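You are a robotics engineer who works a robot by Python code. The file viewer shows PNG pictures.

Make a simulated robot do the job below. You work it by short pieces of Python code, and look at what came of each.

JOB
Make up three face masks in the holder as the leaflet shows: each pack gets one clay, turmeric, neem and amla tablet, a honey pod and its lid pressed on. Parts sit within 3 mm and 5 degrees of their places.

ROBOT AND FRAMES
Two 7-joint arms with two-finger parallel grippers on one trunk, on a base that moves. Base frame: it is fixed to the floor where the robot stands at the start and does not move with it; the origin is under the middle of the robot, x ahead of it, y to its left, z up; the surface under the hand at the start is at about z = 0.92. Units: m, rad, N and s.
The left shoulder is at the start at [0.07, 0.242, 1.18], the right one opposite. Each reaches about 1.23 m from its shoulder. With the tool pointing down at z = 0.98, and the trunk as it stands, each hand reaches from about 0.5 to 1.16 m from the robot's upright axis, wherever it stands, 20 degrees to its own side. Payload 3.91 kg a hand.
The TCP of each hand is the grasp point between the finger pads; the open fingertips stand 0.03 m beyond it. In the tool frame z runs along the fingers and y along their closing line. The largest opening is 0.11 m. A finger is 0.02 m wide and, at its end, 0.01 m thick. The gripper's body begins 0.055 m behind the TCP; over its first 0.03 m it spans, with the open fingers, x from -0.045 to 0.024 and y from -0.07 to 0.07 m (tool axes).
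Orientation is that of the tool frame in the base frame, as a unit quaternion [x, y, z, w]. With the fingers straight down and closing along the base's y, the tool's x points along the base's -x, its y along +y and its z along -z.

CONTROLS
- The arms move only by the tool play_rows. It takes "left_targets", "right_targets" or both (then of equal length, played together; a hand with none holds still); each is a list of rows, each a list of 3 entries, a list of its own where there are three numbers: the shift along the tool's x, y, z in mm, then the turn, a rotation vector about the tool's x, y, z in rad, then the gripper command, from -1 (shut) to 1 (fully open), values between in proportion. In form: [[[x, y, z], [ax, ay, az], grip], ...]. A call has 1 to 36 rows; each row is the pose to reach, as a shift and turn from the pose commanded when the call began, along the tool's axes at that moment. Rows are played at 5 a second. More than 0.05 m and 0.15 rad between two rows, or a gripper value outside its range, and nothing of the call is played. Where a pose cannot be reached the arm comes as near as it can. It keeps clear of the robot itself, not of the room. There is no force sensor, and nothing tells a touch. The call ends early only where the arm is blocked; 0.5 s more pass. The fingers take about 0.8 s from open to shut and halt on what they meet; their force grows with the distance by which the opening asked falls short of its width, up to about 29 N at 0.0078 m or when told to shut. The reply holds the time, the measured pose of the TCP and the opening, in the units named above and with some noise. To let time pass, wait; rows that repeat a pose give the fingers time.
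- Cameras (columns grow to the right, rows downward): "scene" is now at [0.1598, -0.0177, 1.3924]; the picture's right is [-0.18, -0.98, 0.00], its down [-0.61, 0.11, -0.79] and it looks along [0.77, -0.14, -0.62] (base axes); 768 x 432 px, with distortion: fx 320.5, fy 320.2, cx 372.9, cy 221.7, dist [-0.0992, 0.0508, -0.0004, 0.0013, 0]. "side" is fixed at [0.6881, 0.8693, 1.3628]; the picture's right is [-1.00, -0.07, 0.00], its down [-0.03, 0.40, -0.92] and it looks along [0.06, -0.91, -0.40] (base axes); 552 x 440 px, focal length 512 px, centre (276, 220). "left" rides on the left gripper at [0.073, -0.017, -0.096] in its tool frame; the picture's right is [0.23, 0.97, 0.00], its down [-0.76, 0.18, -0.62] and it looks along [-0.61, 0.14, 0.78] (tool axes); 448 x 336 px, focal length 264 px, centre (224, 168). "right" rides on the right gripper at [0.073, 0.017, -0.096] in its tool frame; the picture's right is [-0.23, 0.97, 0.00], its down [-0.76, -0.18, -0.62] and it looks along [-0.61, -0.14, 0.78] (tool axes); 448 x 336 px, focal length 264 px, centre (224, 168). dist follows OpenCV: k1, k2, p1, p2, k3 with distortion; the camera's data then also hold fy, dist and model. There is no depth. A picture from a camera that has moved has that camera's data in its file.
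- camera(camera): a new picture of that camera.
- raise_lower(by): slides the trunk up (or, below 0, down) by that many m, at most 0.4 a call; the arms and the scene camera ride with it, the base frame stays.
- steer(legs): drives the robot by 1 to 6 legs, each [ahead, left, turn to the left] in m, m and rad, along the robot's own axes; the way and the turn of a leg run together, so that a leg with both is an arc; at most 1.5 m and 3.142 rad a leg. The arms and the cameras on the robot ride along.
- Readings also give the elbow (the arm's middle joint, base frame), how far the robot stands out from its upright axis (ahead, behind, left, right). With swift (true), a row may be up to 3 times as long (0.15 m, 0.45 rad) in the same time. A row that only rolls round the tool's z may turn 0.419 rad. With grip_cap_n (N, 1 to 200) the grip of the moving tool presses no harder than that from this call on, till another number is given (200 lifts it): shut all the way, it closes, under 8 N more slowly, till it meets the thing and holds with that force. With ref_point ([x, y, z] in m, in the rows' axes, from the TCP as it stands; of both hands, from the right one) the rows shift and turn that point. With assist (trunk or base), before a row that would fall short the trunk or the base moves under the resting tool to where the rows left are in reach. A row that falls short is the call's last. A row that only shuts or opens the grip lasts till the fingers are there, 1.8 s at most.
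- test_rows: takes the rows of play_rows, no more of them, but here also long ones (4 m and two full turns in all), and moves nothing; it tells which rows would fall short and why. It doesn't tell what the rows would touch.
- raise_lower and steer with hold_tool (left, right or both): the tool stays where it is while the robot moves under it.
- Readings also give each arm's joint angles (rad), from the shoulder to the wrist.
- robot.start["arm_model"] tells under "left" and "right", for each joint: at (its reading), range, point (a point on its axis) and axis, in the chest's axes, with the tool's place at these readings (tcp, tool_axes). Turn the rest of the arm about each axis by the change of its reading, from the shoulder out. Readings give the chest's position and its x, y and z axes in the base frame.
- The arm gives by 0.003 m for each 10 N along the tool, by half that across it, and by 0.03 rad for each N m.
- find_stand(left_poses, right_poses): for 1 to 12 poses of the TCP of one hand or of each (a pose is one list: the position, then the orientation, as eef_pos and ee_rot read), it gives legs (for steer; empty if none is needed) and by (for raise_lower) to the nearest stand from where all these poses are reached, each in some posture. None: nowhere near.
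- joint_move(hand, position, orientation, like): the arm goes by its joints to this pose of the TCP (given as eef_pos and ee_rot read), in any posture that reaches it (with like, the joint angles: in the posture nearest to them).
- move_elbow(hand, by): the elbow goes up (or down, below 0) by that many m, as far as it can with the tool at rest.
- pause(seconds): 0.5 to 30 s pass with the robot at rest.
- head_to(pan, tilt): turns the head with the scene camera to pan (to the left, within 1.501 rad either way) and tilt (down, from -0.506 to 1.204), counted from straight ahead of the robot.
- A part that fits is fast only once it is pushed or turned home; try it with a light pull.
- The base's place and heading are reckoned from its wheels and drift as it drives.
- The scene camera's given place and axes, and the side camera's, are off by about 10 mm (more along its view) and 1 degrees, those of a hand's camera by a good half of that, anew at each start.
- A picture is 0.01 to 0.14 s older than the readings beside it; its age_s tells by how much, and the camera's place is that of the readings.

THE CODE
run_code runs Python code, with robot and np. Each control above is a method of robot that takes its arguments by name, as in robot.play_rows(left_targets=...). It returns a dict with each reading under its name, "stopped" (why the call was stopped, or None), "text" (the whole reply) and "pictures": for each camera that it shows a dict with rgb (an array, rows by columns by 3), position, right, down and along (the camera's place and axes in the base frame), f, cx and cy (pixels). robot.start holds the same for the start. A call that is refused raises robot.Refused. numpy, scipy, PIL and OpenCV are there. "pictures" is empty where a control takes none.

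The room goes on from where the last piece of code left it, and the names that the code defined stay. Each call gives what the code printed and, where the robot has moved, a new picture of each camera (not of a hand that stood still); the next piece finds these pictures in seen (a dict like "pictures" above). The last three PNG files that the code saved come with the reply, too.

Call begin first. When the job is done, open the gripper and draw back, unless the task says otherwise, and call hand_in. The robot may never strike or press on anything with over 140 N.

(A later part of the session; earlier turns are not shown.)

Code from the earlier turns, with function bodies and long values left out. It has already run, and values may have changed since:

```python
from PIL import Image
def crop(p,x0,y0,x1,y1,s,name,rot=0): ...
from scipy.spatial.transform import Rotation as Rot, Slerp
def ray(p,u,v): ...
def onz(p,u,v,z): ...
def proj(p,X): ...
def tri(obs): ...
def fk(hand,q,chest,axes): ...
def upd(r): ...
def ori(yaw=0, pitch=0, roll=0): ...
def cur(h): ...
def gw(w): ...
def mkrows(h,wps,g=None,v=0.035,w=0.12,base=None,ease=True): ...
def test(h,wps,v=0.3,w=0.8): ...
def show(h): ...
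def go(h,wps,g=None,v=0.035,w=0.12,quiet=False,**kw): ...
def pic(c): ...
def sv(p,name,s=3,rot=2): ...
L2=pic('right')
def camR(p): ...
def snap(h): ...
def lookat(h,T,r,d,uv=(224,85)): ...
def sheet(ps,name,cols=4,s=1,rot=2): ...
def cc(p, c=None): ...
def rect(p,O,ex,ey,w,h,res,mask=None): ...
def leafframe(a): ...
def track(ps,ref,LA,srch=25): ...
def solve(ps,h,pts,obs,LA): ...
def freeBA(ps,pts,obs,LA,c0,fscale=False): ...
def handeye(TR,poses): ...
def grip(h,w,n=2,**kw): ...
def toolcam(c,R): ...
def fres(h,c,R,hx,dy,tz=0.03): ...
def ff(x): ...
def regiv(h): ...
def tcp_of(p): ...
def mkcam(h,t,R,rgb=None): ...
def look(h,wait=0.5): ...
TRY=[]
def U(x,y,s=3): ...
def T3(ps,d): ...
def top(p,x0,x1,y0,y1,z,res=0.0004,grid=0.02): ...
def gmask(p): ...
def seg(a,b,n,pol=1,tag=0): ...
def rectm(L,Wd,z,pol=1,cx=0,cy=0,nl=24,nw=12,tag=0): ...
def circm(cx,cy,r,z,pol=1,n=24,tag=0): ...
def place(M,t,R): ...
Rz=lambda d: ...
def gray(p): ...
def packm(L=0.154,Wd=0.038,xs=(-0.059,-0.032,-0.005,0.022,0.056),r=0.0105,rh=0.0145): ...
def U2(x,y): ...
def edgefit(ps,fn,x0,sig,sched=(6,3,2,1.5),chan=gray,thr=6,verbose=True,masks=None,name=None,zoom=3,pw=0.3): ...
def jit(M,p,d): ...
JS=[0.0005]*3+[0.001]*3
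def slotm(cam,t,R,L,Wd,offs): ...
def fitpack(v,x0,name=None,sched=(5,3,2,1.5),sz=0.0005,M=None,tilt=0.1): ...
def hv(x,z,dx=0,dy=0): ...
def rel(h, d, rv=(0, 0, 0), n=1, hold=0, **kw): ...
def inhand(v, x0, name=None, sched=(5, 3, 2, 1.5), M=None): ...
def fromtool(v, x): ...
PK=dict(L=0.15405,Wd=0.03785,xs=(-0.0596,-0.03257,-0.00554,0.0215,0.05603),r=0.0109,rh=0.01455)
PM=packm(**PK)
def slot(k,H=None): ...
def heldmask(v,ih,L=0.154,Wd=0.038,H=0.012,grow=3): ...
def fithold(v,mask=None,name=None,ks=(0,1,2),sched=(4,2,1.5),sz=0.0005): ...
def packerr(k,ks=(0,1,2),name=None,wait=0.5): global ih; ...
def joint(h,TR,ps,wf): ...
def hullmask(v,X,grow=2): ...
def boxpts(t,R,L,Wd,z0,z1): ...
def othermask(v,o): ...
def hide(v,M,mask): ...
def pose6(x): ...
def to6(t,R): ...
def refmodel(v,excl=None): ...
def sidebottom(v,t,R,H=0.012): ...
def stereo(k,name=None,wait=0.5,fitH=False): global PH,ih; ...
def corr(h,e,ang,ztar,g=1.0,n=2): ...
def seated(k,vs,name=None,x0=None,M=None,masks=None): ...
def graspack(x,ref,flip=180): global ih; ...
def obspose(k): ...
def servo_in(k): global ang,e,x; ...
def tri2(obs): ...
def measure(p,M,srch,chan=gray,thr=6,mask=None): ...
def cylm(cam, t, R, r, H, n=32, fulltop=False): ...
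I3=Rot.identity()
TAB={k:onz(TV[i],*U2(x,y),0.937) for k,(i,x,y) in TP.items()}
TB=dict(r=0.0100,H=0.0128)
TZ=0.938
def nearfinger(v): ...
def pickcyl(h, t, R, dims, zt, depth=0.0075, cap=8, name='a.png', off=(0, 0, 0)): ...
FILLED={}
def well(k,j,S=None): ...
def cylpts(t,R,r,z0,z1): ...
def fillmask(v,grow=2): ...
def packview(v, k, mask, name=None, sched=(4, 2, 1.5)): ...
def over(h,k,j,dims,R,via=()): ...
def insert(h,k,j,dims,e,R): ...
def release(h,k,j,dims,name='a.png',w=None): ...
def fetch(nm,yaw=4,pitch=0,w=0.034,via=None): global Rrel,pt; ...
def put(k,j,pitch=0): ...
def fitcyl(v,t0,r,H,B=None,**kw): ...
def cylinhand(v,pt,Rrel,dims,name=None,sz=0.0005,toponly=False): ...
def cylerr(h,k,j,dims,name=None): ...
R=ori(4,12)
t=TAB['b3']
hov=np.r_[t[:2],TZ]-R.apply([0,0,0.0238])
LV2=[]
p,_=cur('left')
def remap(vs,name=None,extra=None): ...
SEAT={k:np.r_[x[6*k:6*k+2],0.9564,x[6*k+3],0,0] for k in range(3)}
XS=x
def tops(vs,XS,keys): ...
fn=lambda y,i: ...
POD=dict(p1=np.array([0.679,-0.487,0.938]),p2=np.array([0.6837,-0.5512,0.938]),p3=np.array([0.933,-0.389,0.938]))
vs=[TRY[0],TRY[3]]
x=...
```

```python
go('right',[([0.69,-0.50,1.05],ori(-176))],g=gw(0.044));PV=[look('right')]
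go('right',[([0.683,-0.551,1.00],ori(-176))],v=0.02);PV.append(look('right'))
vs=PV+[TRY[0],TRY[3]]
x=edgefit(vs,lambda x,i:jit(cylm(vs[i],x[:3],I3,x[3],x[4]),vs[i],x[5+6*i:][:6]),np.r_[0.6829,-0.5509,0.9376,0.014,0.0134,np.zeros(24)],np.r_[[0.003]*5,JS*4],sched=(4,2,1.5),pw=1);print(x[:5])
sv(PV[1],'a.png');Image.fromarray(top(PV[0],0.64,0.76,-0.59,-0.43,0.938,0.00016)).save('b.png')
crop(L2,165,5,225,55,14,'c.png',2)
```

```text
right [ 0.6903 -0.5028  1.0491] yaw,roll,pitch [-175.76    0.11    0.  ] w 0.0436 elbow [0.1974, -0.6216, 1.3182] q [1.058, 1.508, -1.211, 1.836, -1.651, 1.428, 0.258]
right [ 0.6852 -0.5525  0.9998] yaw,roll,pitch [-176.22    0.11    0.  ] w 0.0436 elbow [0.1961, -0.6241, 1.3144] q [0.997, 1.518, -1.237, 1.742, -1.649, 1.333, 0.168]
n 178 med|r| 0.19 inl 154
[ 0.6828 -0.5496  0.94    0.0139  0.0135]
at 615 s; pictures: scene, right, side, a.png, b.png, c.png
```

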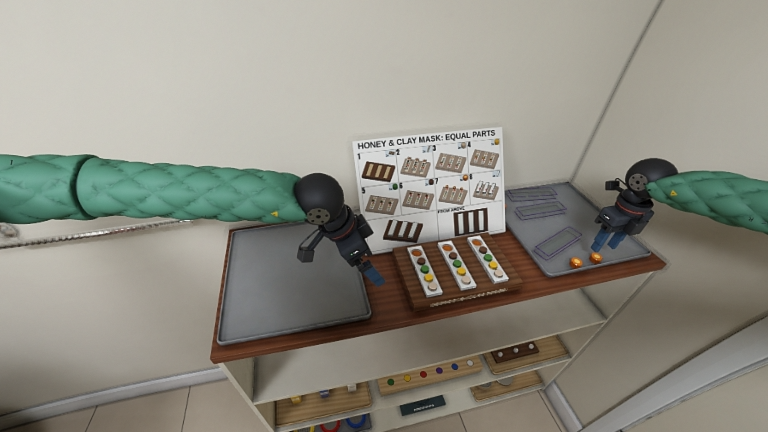

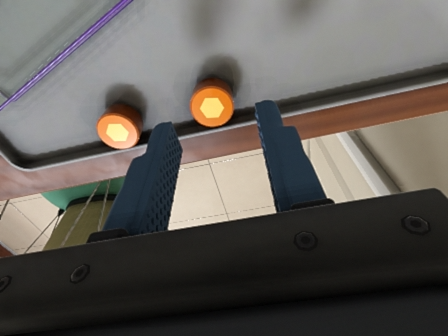

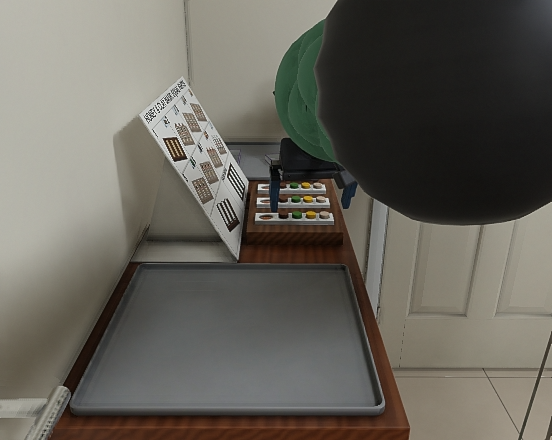

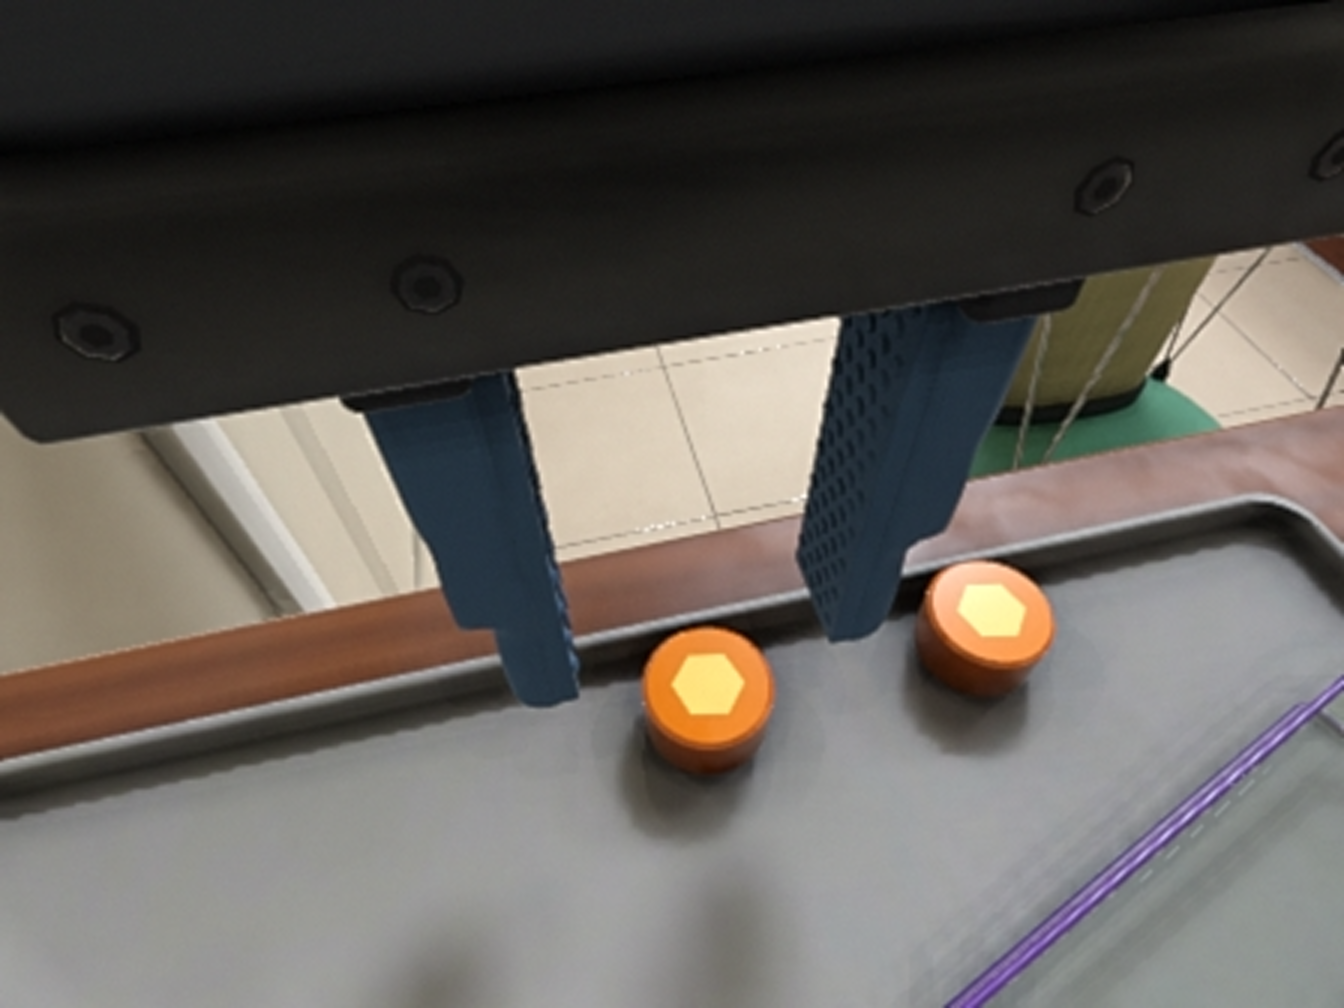

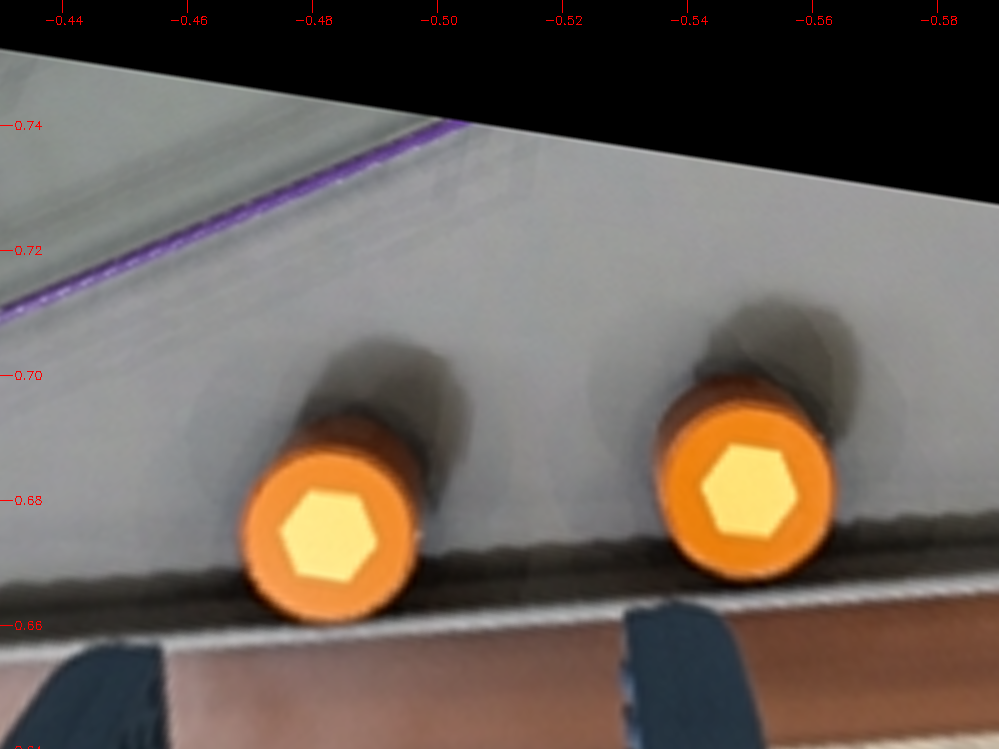

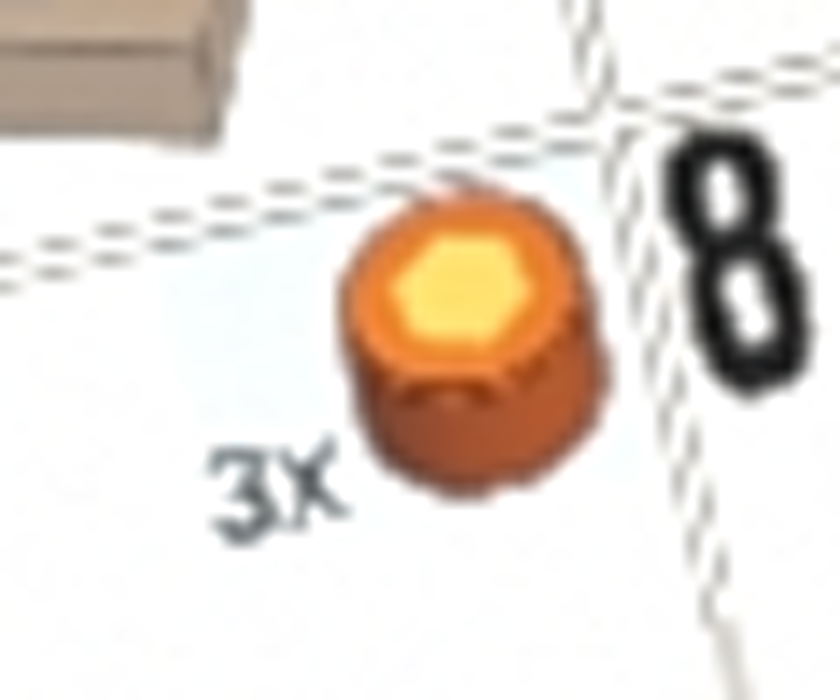

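```python
def hexm(rh,ang,z):
    a=np.radians(ang+90+60*np.arange(7));P_=np.c_[rh*np.cos(a),rh*np.sin(a),np.full(7,z)]
    return np.vstack([seg(P_[i]*0.85+P_[i+1]*0.15,P_[i]*0.15+P_[i+1]*0.85,5,1) for i in range(6)])
def podm(cam,t,R,d,ang):
    M=cylm(cam,t,R,d['r'],d['H'])
    return np.vstack([M[:20],place(hexm(d['rh'],ang,d['hz']),t,R),M[20:]])
go('right',[([0.69,-0.52,1.03],ori(-100,10))],v=0.02);PV.append(look('right'))
go('right',[([0.68,-0.52,1.02],ori(-40,10))],v=0.02);PV.append(look('right'))
vs=PV+[TRY[0],TRY[3]]
def fn(x,i):
    d=dict(r=x[5],H=x[6],rh=x[7],hz=x[8])
    return jit(np.vstack([podm(vs[i],np.r_[x[0:2],x[4]],I3,d,x[9]),podm(vs[i],np.r_[x[2:4],x[4]],I3,d,x[10])]),vs[i],x[11+6*i:][:6])
x=edgefit(vs,fn,np.r_[0.6755,-0.4825,0.6828,-0.5496,0.9392,0.0139,0.0135,0.0078,0.001,-4,-5,np.zeros(36)],np.r_[[0.003]*9,5,5,JS*6],sched=(4,2,1.5),pw=1,name='a.png',zoom=2);print(x[:9]*1000,x[9:11]);print(x[11:].reshape(-1,6)[:,:3]*1000)
```

```text
right [ 0.6866 -0.5209  1.0304] yaw,roll,pitch [-100.08    0.16   10.16] w 0.0436 elbow [0.2101, -0.6207, 1.3157] q [1.031, 1.487, -1.222, 1.84, -1.824, 1.485, -1.018]
right [ 0.6815 -0.5176  1.021 ] yaw,roll,pitch [-39.65   0.28   9.9 ] w 0.0436 elbow [0.1762, -0.6246, 1.3281] q [0.974, 1.559, -1.215, 1.894, -1.817, 1.251, -2.059]
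n 736 med|r| 0.14 inl 671
[ 675.4909 -483.0232  682.5196 -549.4184  939.266    13.9584   13.7945    7.685     1.1544] [-6.961  -6.8326]
[[-0.0973  0.0293  0.1685]
 [-0.2262  0.207  -0.0754]
 [-0.3647 -0.0437 -0.125 ]
 [-0.0424  1.0007 -0.2211]
 [ 0.7971 -0.4666 -0.0717]
 [-0.074  -0.7361  0.3279]]
at 621 s; pictures: scene, right, side, a.png
```

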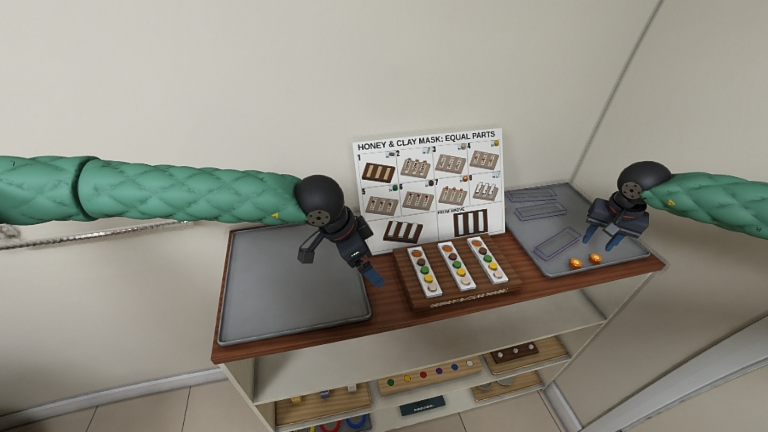

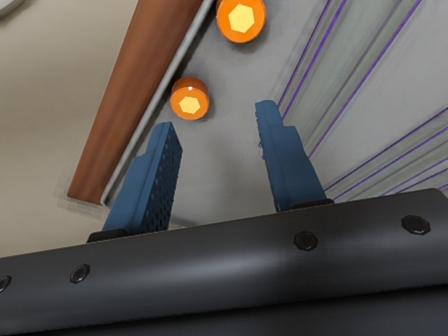

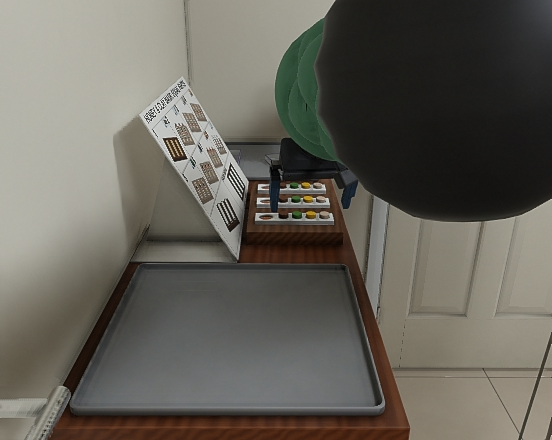

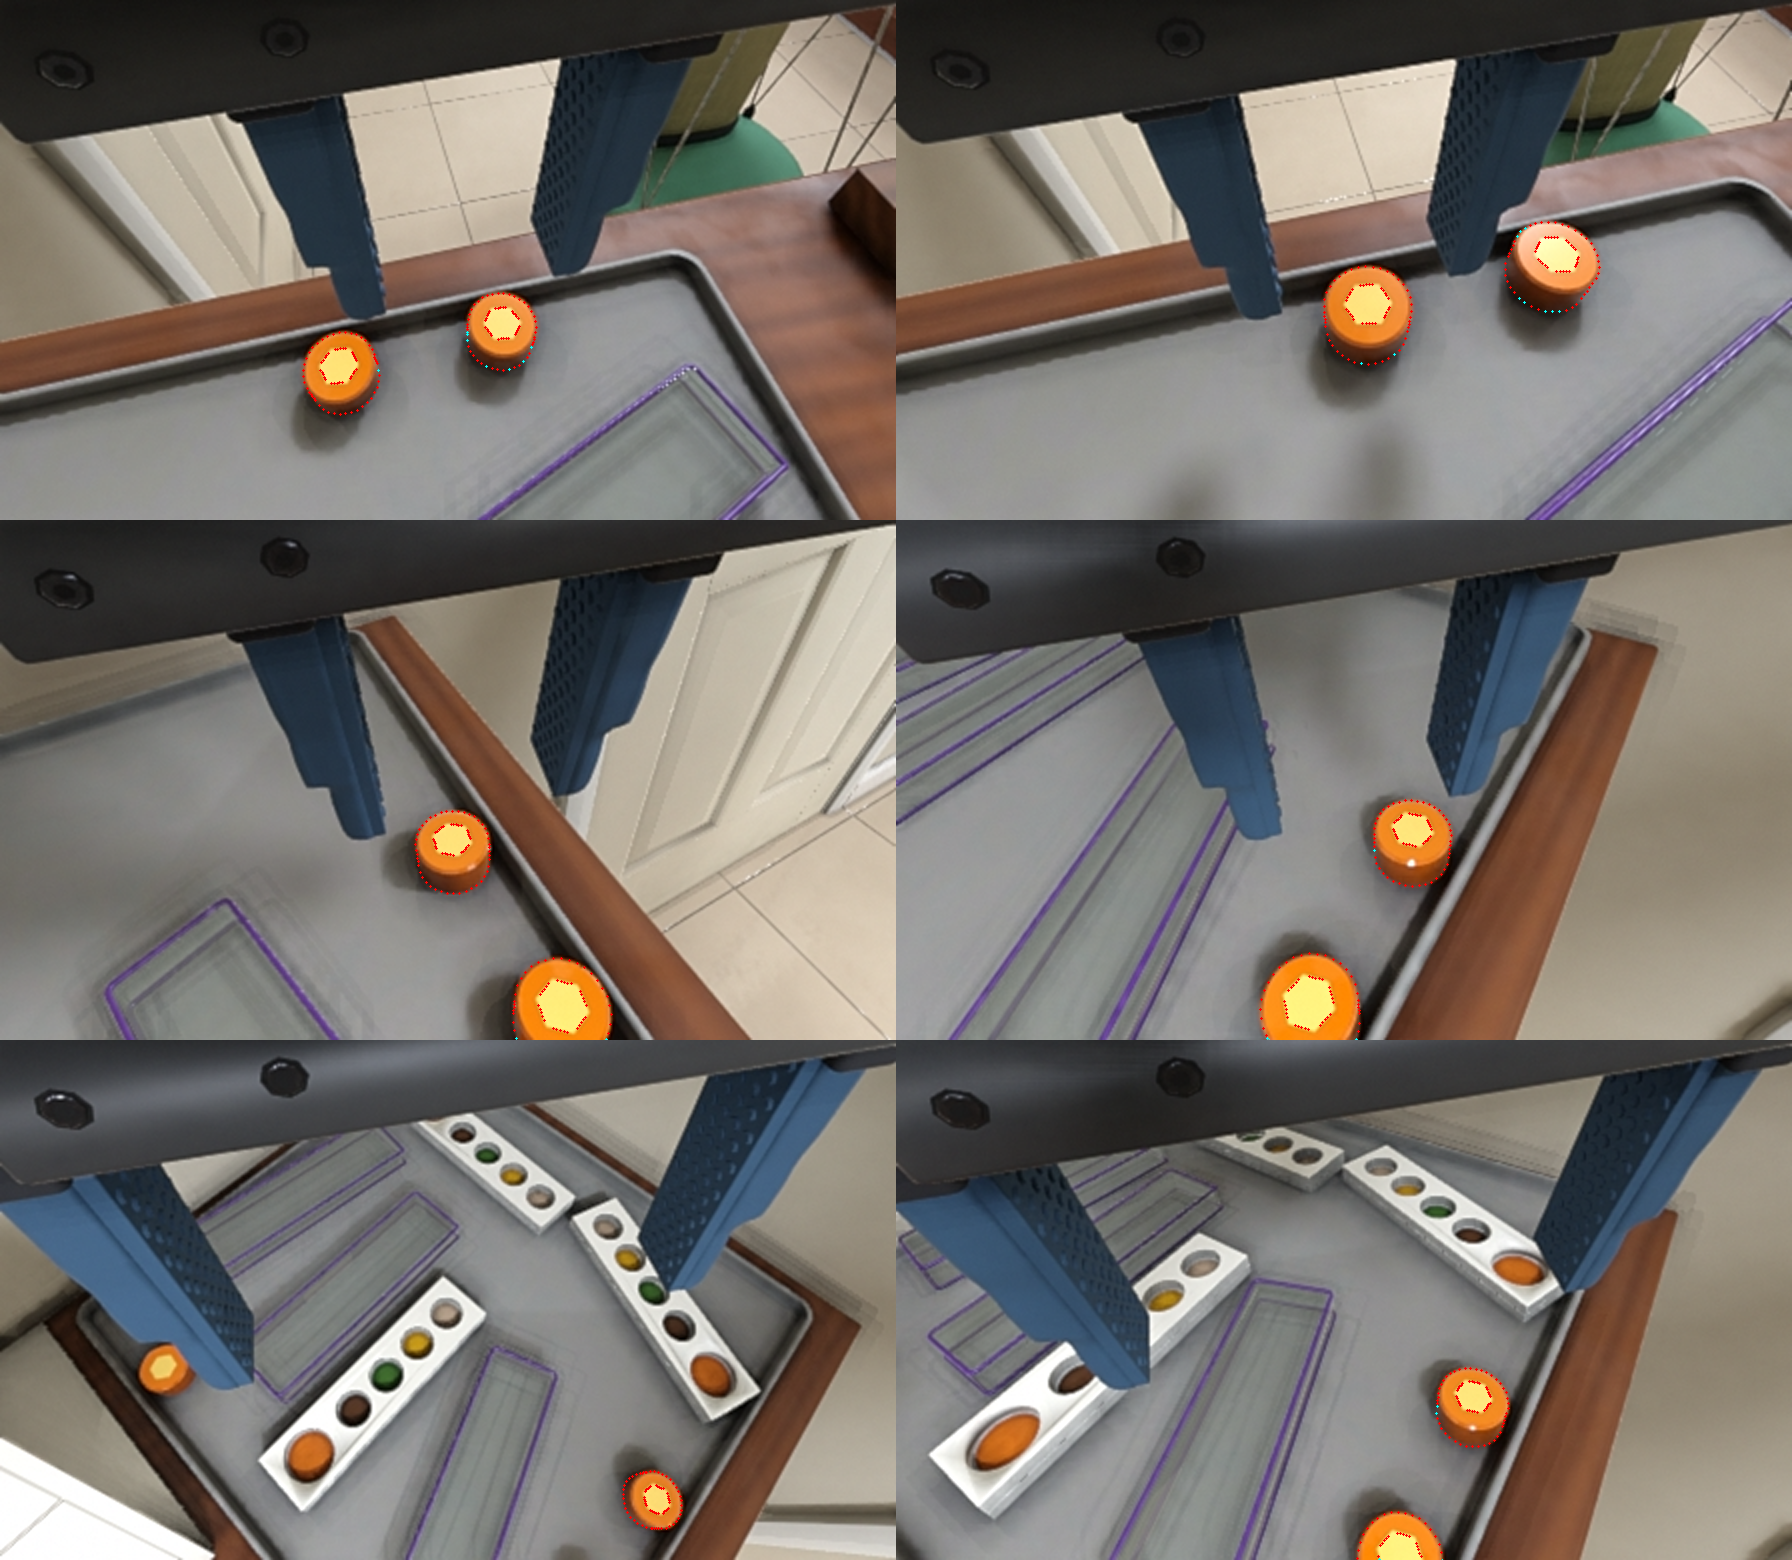

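```python
PD=dict(r=0.01396,H=0.0138,B=0.0149);PDX=dict(r=0.01396,H=0.0138,rh=0.007685,hz=0.00115);PZ=0.9393
POD['p1']=np.array([0.6755,-0.4830,PZ]);POD['p2']=np.array([0.6825,-0.5494,PZ])
go('left',[obspose(2)],quiet=True);show('left');print(obspose(2)[0])
t=POD['p2'];R=ori(-176)
go('right',[([0.69,-0.53,1.03],ori(-110)),(t+[0,0,0.055],R)],g=gw(0.040),v=0.02)
pt,Rrel=pickcyl('right',t,R,PD,PZ,depth=0.007,cap=10,name='b.png')
def podinhand(v,pt,ang,name=None,sz=0.0003):
    q=dict(v);q['nomask']=True
    fn=lambda x,i:podm(q,v['t']+v['R'].apply(x[:3]),v['R']*Rrel,PDX,x[3])
    m=nearfinger(v)
    return edgefit([q],fn,np.r_[pt,ang],[0.003,0.0005,sz,5],sched=(3,2,1.5),pw=1,name=name,verbose=False,masks=[m])
v=look('right');y=podinhand(v,pt,-7,'a.png');print(y[:3]*1000,y[3],edgefit.q)
```

```text
left [ 0.6865 -0.0925  1.0612] yaw,roll,pitch [-77.94  -0.01  24.97] w 0.1103 elbow [0.6676, 0.4871, 1.3239] q [1.539, 0.223, -1.744, 1.874, -1.81, 0.99, -2.789]
[ 0.6882 -0.0889  1.0641]
right [ 0.6825 -0.5524  0.9943] yaw,roll,pitch [-176.22   -0.      0.11] w 0.0408 elbow [0.1919, -0.621, 1.3184] q [0.883, 1.513, -1.138, 1.742, -1.66, 1.321, 0.169]
 pick rel [  0.9   3.2 -32.3] (45, 0.19778184013559935, 41)
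 pick rel [-0.3 -0.4 -0.3] (45, 0.18619139396224704, 39)
 w 0.0271 0.0271 in hand [ 0.26 -0.11 23.07] [ 0.39 -0.06 23.14] (35, 0.24540223990792456, 33)
[ 0.2801 -0.0756 23.1945] -7.242156751129254 (66, 0.15704873557360874, 65)
at 635 s; pictures: scene, right, left, side, b.png, a.png
```

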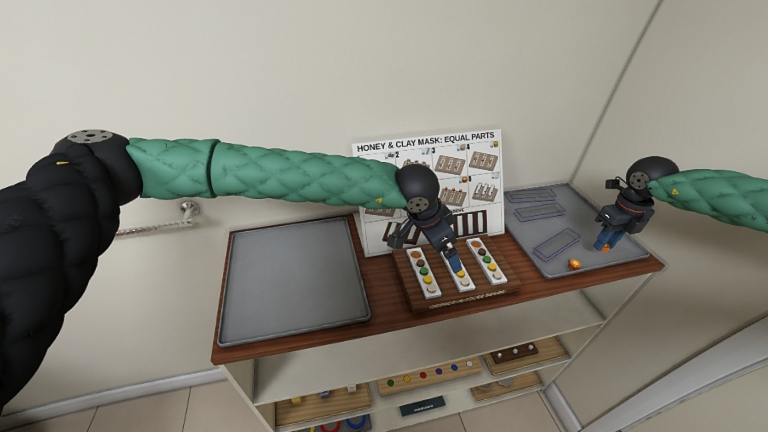

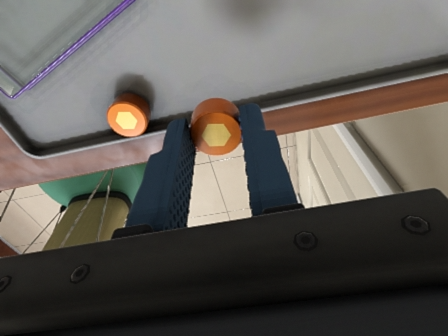

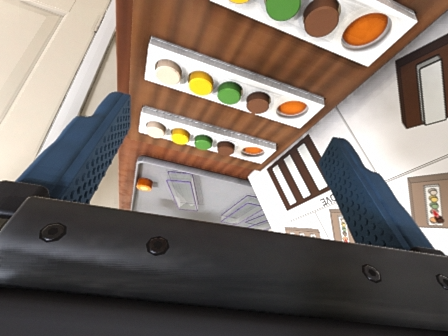

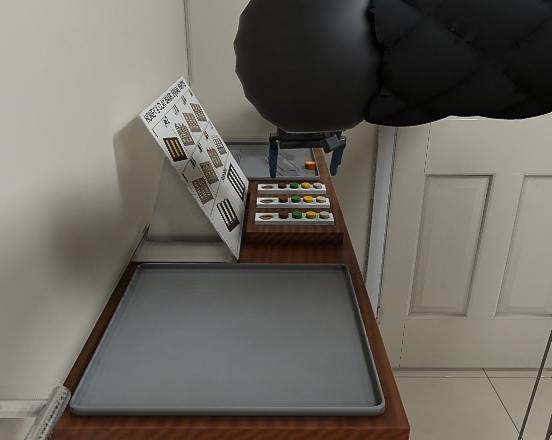

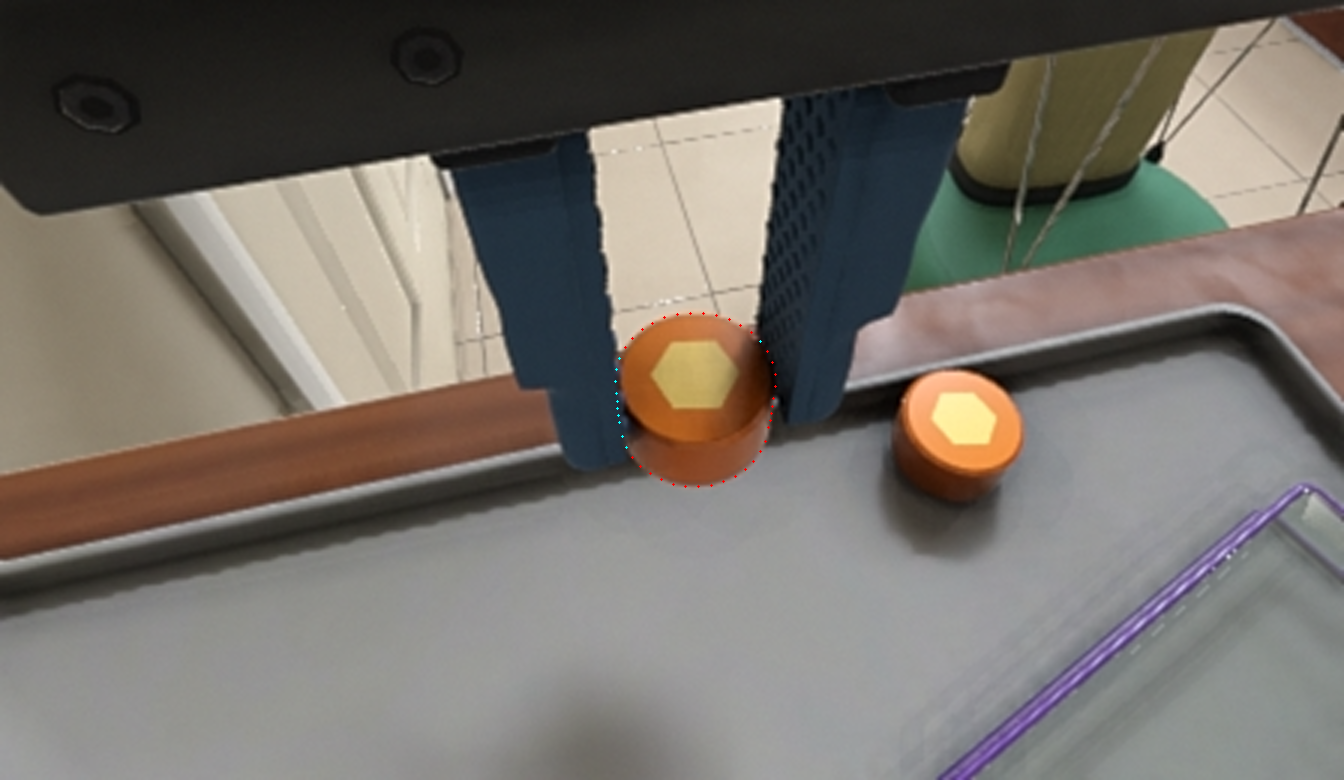

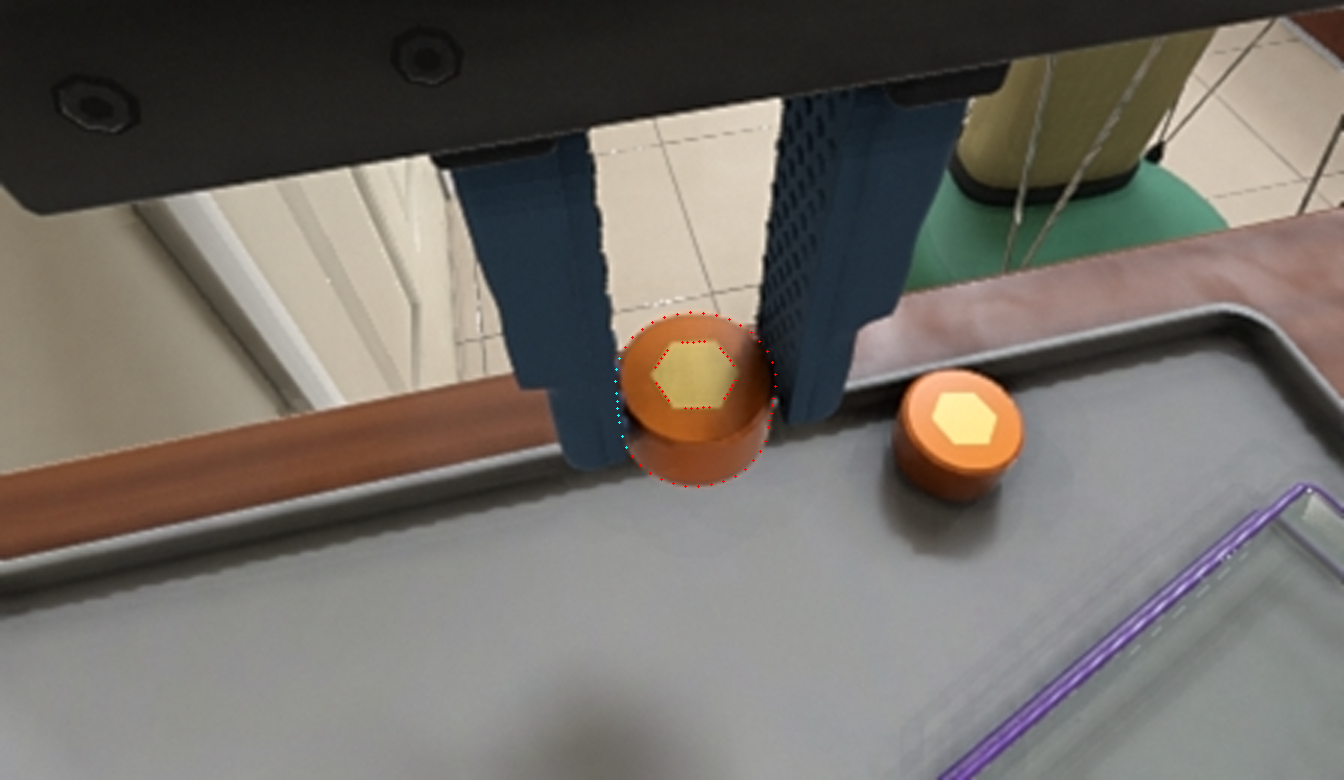

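```python
pt=y[:3].copy();HEX=y[3]
def unjit(X,p,d): return Rot.from_rotvec(d[3:6]).inv().apply(X-p['t']-d[:3])+p['t']
def packsm(k,dx):
    return np.vstack([place(PM,*pose6(SEAT[i]+(np.r_[dx[0],dx[1],0,dx[2],0,0] if i==k else 0))) for i in range(3)])
def poderr(k,name=None,wait=0.5):
    v=look('right',wait);o=look('left',0);vs=[v,o]
    t=v['t']+v['R'].apply(pt);R=v['R']*Rrel
    keep=[~hide(q,packsm(k,[0,0,0]),fillmask(q)&hullmask(q,cylpts(t,R,0.014,0.001,-0.015),3)) for q in vs]
    q0=dict(v);q0['nomask']=True
    inwell=(t[2]-PD['B'])<SEAT[k][2]+0.0035
    Mv=podm(v,t,R,PDX,HEX);kv=~hide(v,Mv,nearfinger(v));kv[50:]&=not inwell
    Mo=cylm(o,t,R,PD['r'],PD['H']);ko=~hide(o,Mo,othermask(o,v)&fillmask(o));ko[20:36]&=not inwell
    def pos(x): return unjit(v['t']+v['R'].apply(pt+x[12:15]),v,x[:6])
    def fn(x,i):
        Pm=jit(packsm(k,x[15:18])[keep[i]],vs[i],x[6*i:6*i+6])
        if i==0: return np.vstack([Pm,podm(v,v['t']+v['R'].apply(pt+x[12:15]),R,PDX,HEX)[kv]])
        return np.vstack([Pm,jit(cylm(o,pos(x),R,PD['r'],PD['H'])[ko],o,x[6:12])])
    x=edgefit([q0,o],fn,np.zeros(18),np.r_[JS*2,0.0006,0.0003,0.0006,0.0003,0.0003,0.1],sched=(3,2,1.5),pw=1,name=name,masks=[None,othermask(o,v)],verbose=False)
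    e=pos(x)+R.apply([0,0,-PD['B']])-well(k,4,SEAT[k]+np.r_[x[15:17],0,x[17],0,0])
    print('  err',np.round(e*1000,2),'tilt',np.round(np.degrees(R.apply([0,0,1])[:2]),1),'inhand',np.round(x[12:15]*1000,2),'pack',np.round(x[15:17]*1000,1),'jit',np.round(x[:3]*1000,1),edgefit.q[2],round(edgefit.q[1],2))
    return e,x[12:15]
def podover(k,R,via):
    W_=well(k,4);Rt=R*Rrel
    tcp=lambda dz:W_+[0,0,dz]-R.apply(pt)-Rt.apply([0,0,-PD['B']])
    for wp in via: go('right',[wp],quiet=True)
    go('right',[(tcp(0.045)+[-0.02,0,0],R)],v=0.03)
    go('right',[(tcp(0.014),R)],v=0.012,quiet=True)
    e,s_=poderr(k)
    rel('right',-e+[0,0,0.003],n=2);e,s_=poderr(k)
    for it in range(10):
        if np.hypot(*e[:2])<0.00035 and e[2]<0.003: break
        rel('right',np.r_[-0.7*e[:2],-0.5*(e[2]-0.0018)]);e,s_=poderr(k)
    return e
YAW=4+(4-HEX)
e=podover(2,ori(YAW),[([0.72,-0.48,1.06],ori(-90)),([0.72,-0.33,1.06],ori(YAW))]);e,s_=poderr(2,'a.png',0)
```

```text
right [ 0.7518 -0.2346  1.0371] yaw,roll,pitch [15.29  0.08  0.24] w 0.0271 elbow [0.3644, -0.5596, 1.2385] q [1.077, 1.145, -1.189, 1.977, -1.792, 1.574, -2.613]
  err [-1.37  0.38 15.3 ] tilt [-0.1 -0.4] inhand [ 0.02  0.05 -0.06] pack [ 0.  -0.1] jit [-0.2 -0.7 -0.3] 324 0.11
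  err [-0.61 -0.8   4.2 ] tilt [-0.1 -0.4] inhand [ 0.04  0.02 -0.07] pack [-0.  -0.1] jit [-0.5 -0.4 -0.3] 292 0.12
  err [0.86 0.15 3.36] tilt [-0.1 -0.4] inhand [-0.06 -0.01 -0.02] pack [ 0.  -0.1] jit [-0.4 -0.5 -0.2] 270 0.11
  err [-0.13 -0.92  1.45] tilt [-0.1 -0.4] inhand [-0.07 -0.01 -0.  ] pack [-0.   0.1] jit [-0.3  0.1 -0.5] 264 0.12
  err [0.22 0.12 1.55] tilt [-0.1 -0.4] inhand [-0.07 -0.01  0.02] pack [0. 0.] jit [-0.4 -0.8 -1. ] 265 0.11
  err [0.13 0.11 1.56] tilt [-0.1 -0.4] inhand [-0.06 -0.01  0.  ] pack [0. 0.] jit [-0.9 -0.7 -1.2] 263 0.11
at 648 s; pictures: scene, right, side, a.png
```

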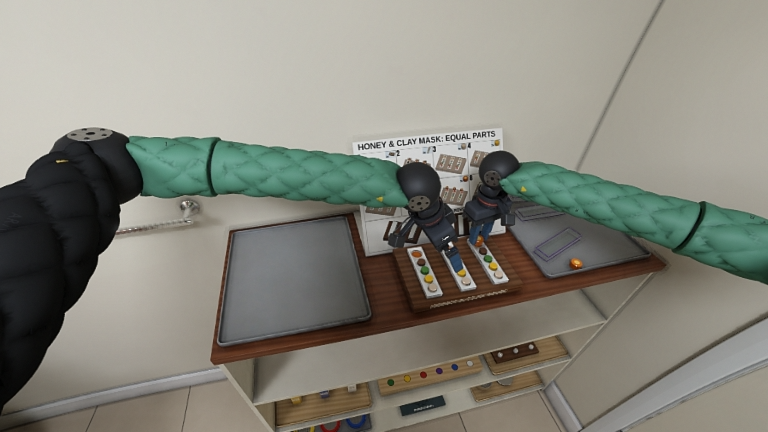

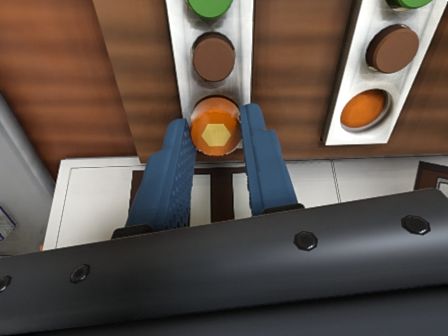

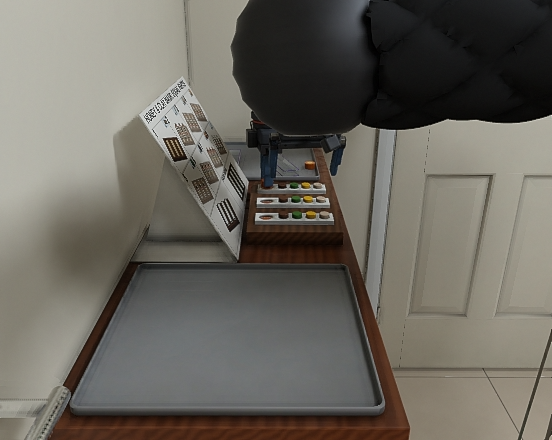

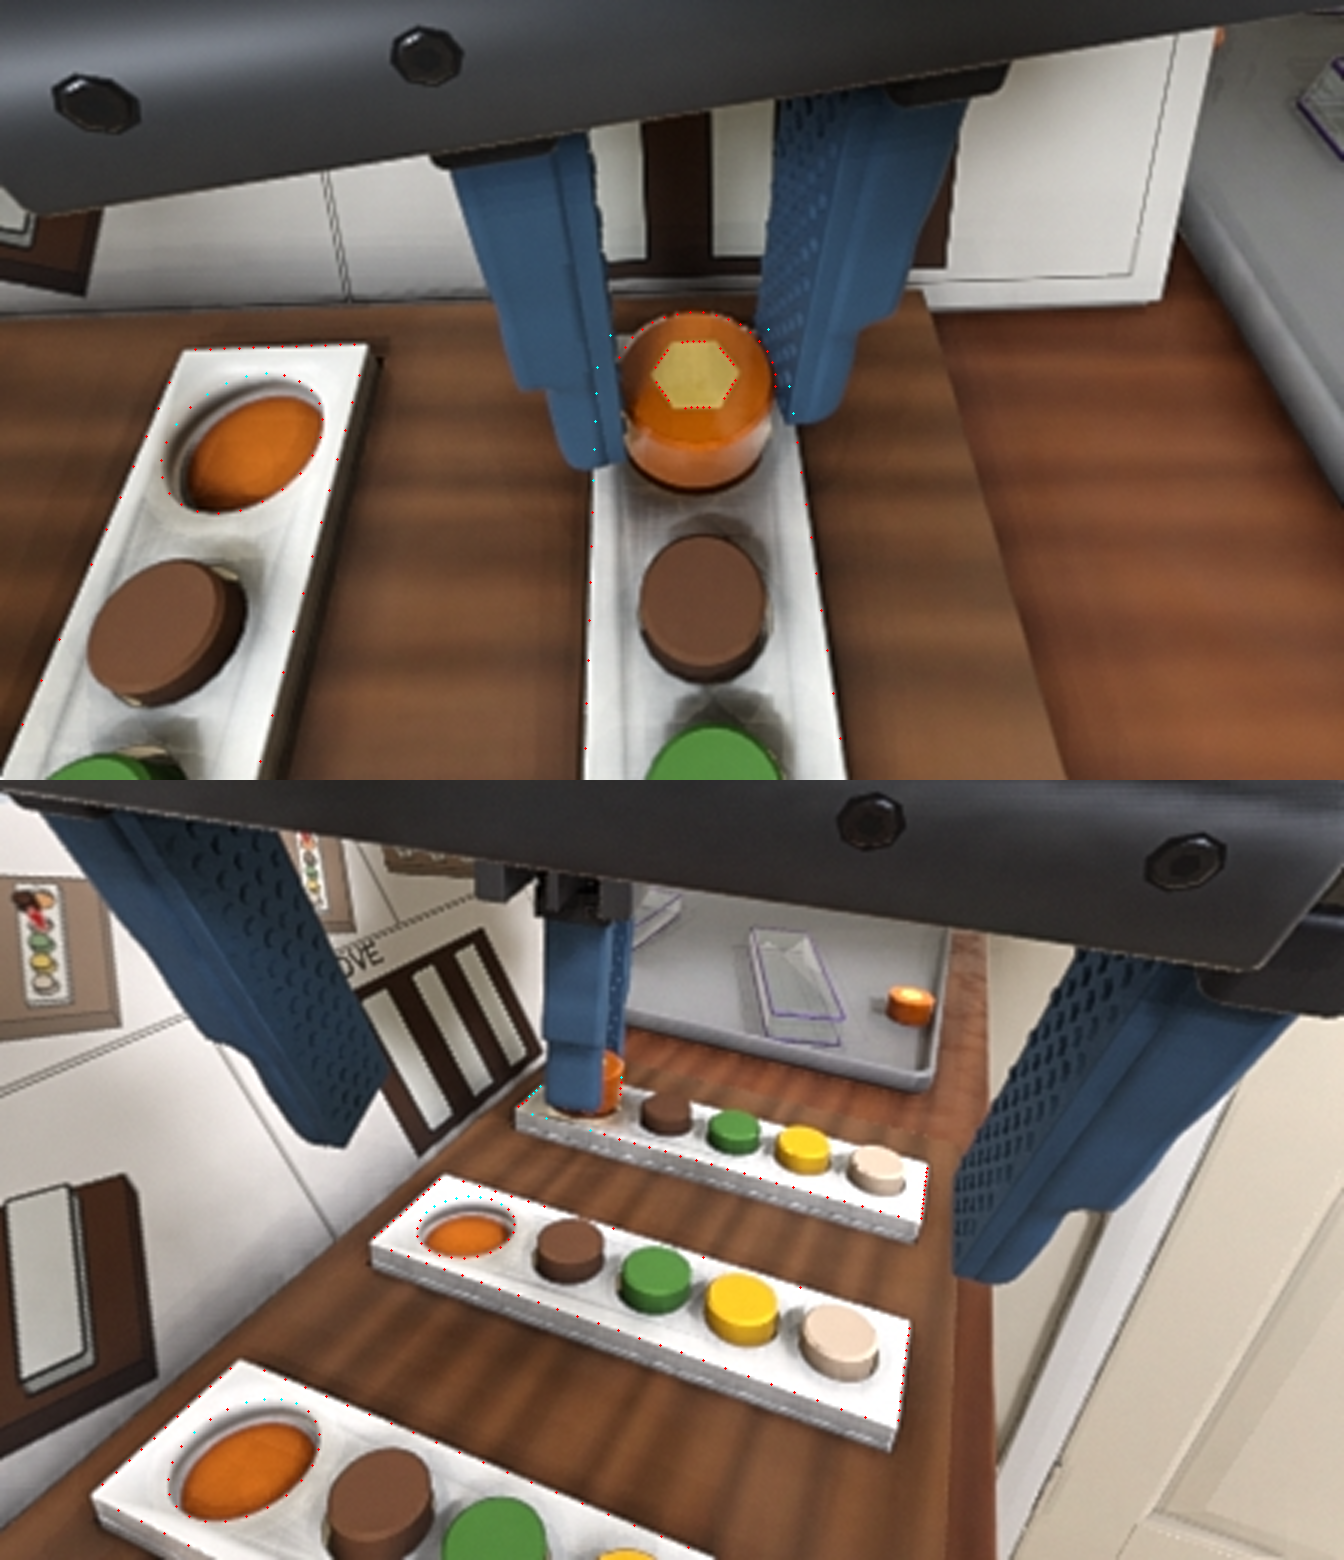

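```python
for zt in(-0.002,-0.0045,-0.0065):
    rel('right',np.r_[-0.5*e[:2],zt-e[2]],n=2);e,s_=poderr(2)
    if np.linalg.norm(s_)>0.0005 or e[2]>zt+0.0013: break
e,s_=poderr(2,'a.png',0)
```

```text
err [ 0.75  0.47 -3.04] tilt [-0.1 -0.4] inhand [-0.1   0.    0.03] pack [0.  0.1] jit [-0.8  0.3 -0.8] 266 0.13
  err [ 0.84  0.46 -3.61] tilt [-0.1 -0.4] inhand [-0.08  0.01  0.01] pack [ 0. -0.] jit [-0.7 -0.2 -0.7] 263 0.11
  err [-0.26 -0.02 -6.68] tilt [-0.1 -0.3] inhand [-0.04  0.01  0.  ] pack [-0. -0.] jit [-0.4 -0.5 -0.7] 263 0.11
  err [-0.4  -0.02 -6.5 ] tilt [-0.1 -0.2] inhand [-0.06  0.01  0.02] pack [-0.  -0.1] jit [-0.9 -0.4 -0.7] 267 0.11
at 652 s; pictures: scene, right, side, a.png
```

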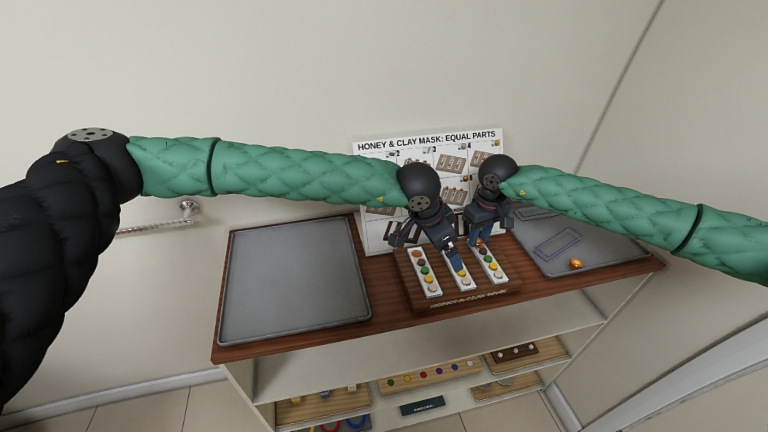

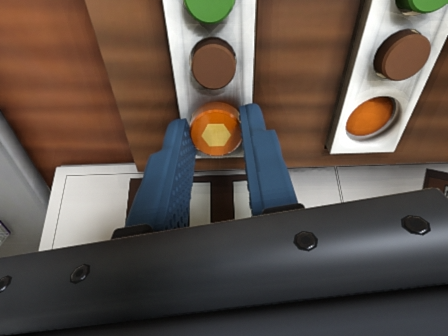

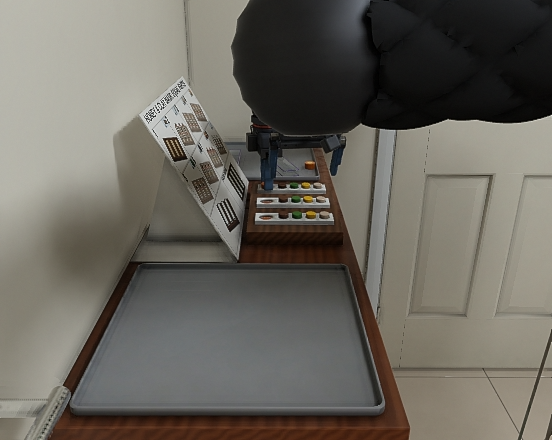

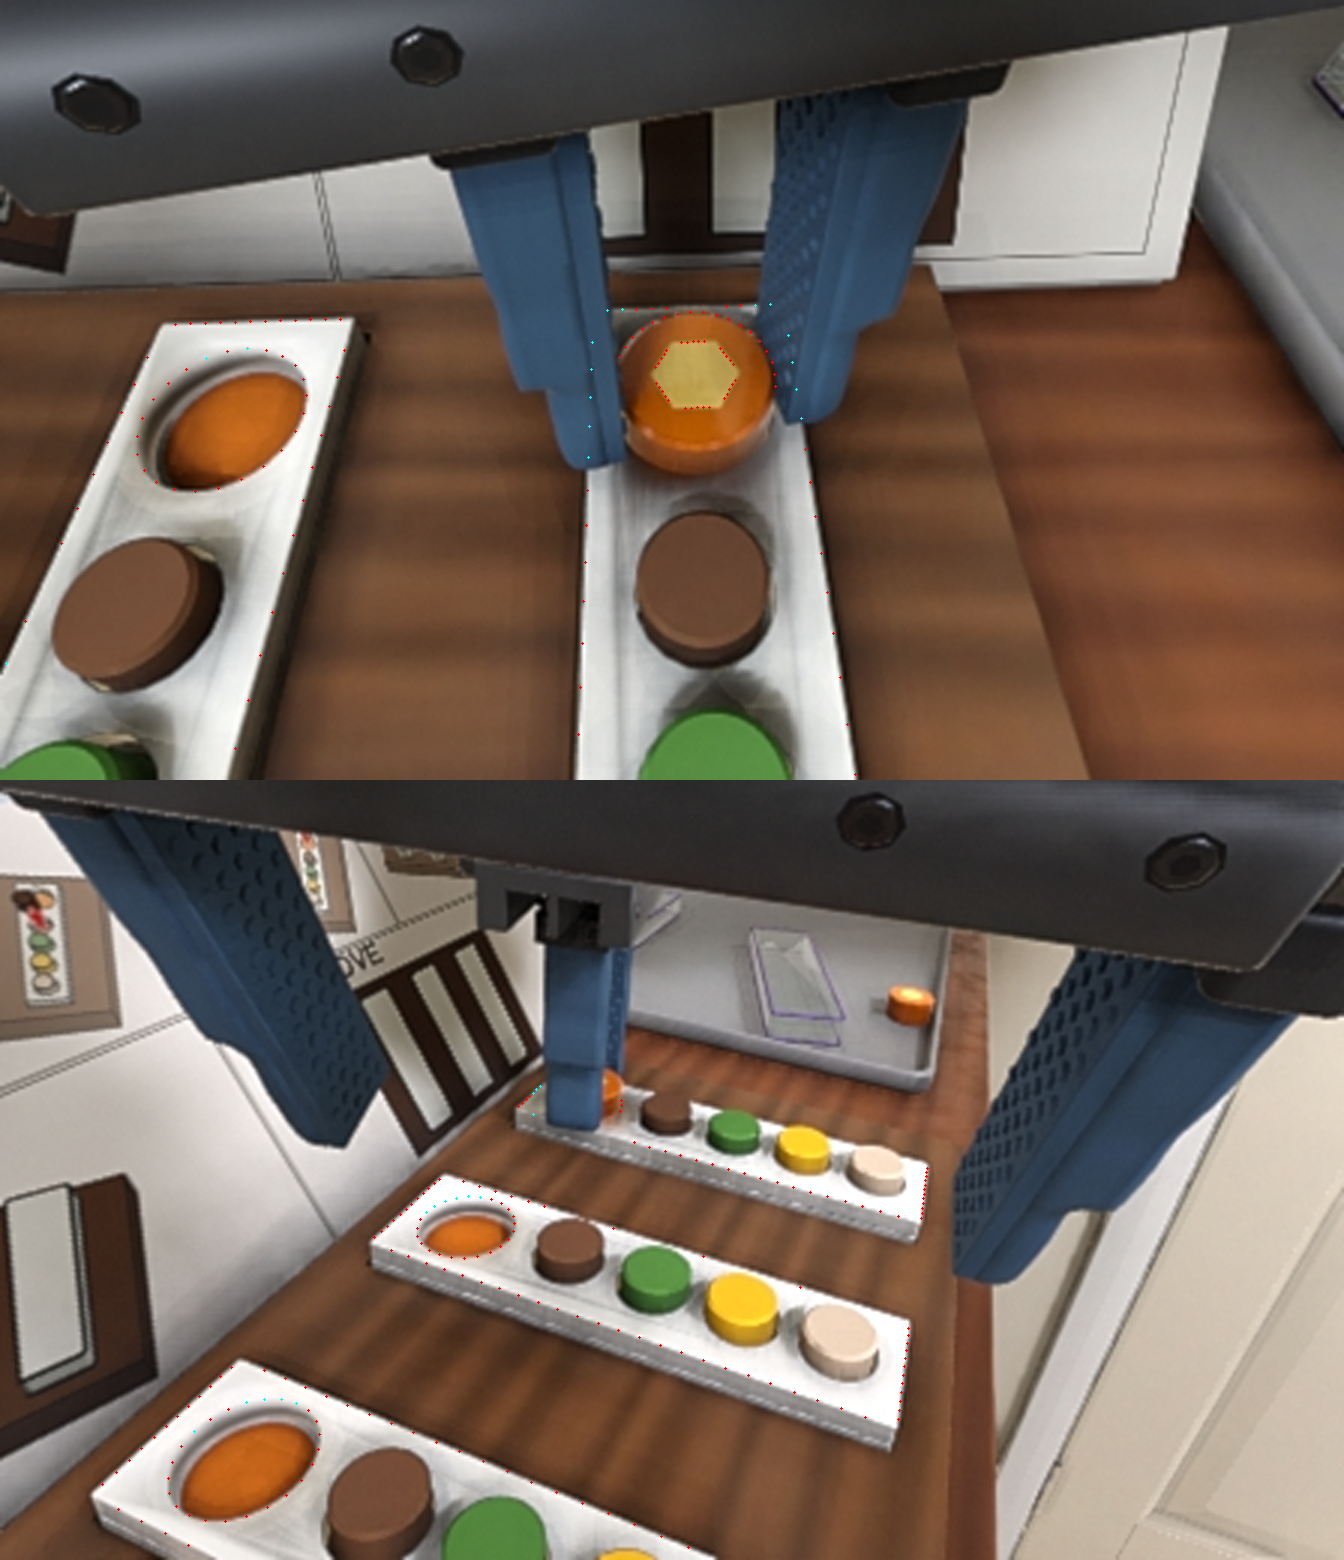

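```python
def podrelease(k):
    grip('right',0.042,2);rel('right',[-0.005,0,0.04],n=4)
    FILLED[(k,4)]=(0.010,0.014)
    v=look('right');o=look('left',0);vs=[v,o]
    keep=[~hide(q,packsm(k,[0,0,0]),fillmask(q)) for q in vs]
    def fn(x,i): return jit(np.vstack([packsm(k,x[12:15])[keep[i]],podm(vs[i],x[15:18],I3,PDX,x[18])[:50]]),vs[i],x[6*i:6*i+6])
    x=edgefit(vs,fn,np.r_[np.zeros(15),well(k,4)+[0,0,0.008],4],np.r_[JS*2,0.0003,0.0003,0.1,[0.002]*3,5],sched=(3,2,1.5),pw=1,name='a.png',masks=[None,othermask(o,v)])
    print('pod shoulder rel. well',np.round((x[15:18]-well(k,4,SEAT[k]+np.r_[x[12:14],0,x[14],0,0]))*1000,2),'hex',x[18],'pack',x[12:15])
podrelease(2)
```

```text
n 363 med|r| 0.13 inl 340
pod shoulder rel. well [-0.26 -0.91  8.34] hex 3.8275282967117583 pack [ 0.0002 -0.     -0.0178]
at 655 s; pictures: scene, right, side, a.png
```

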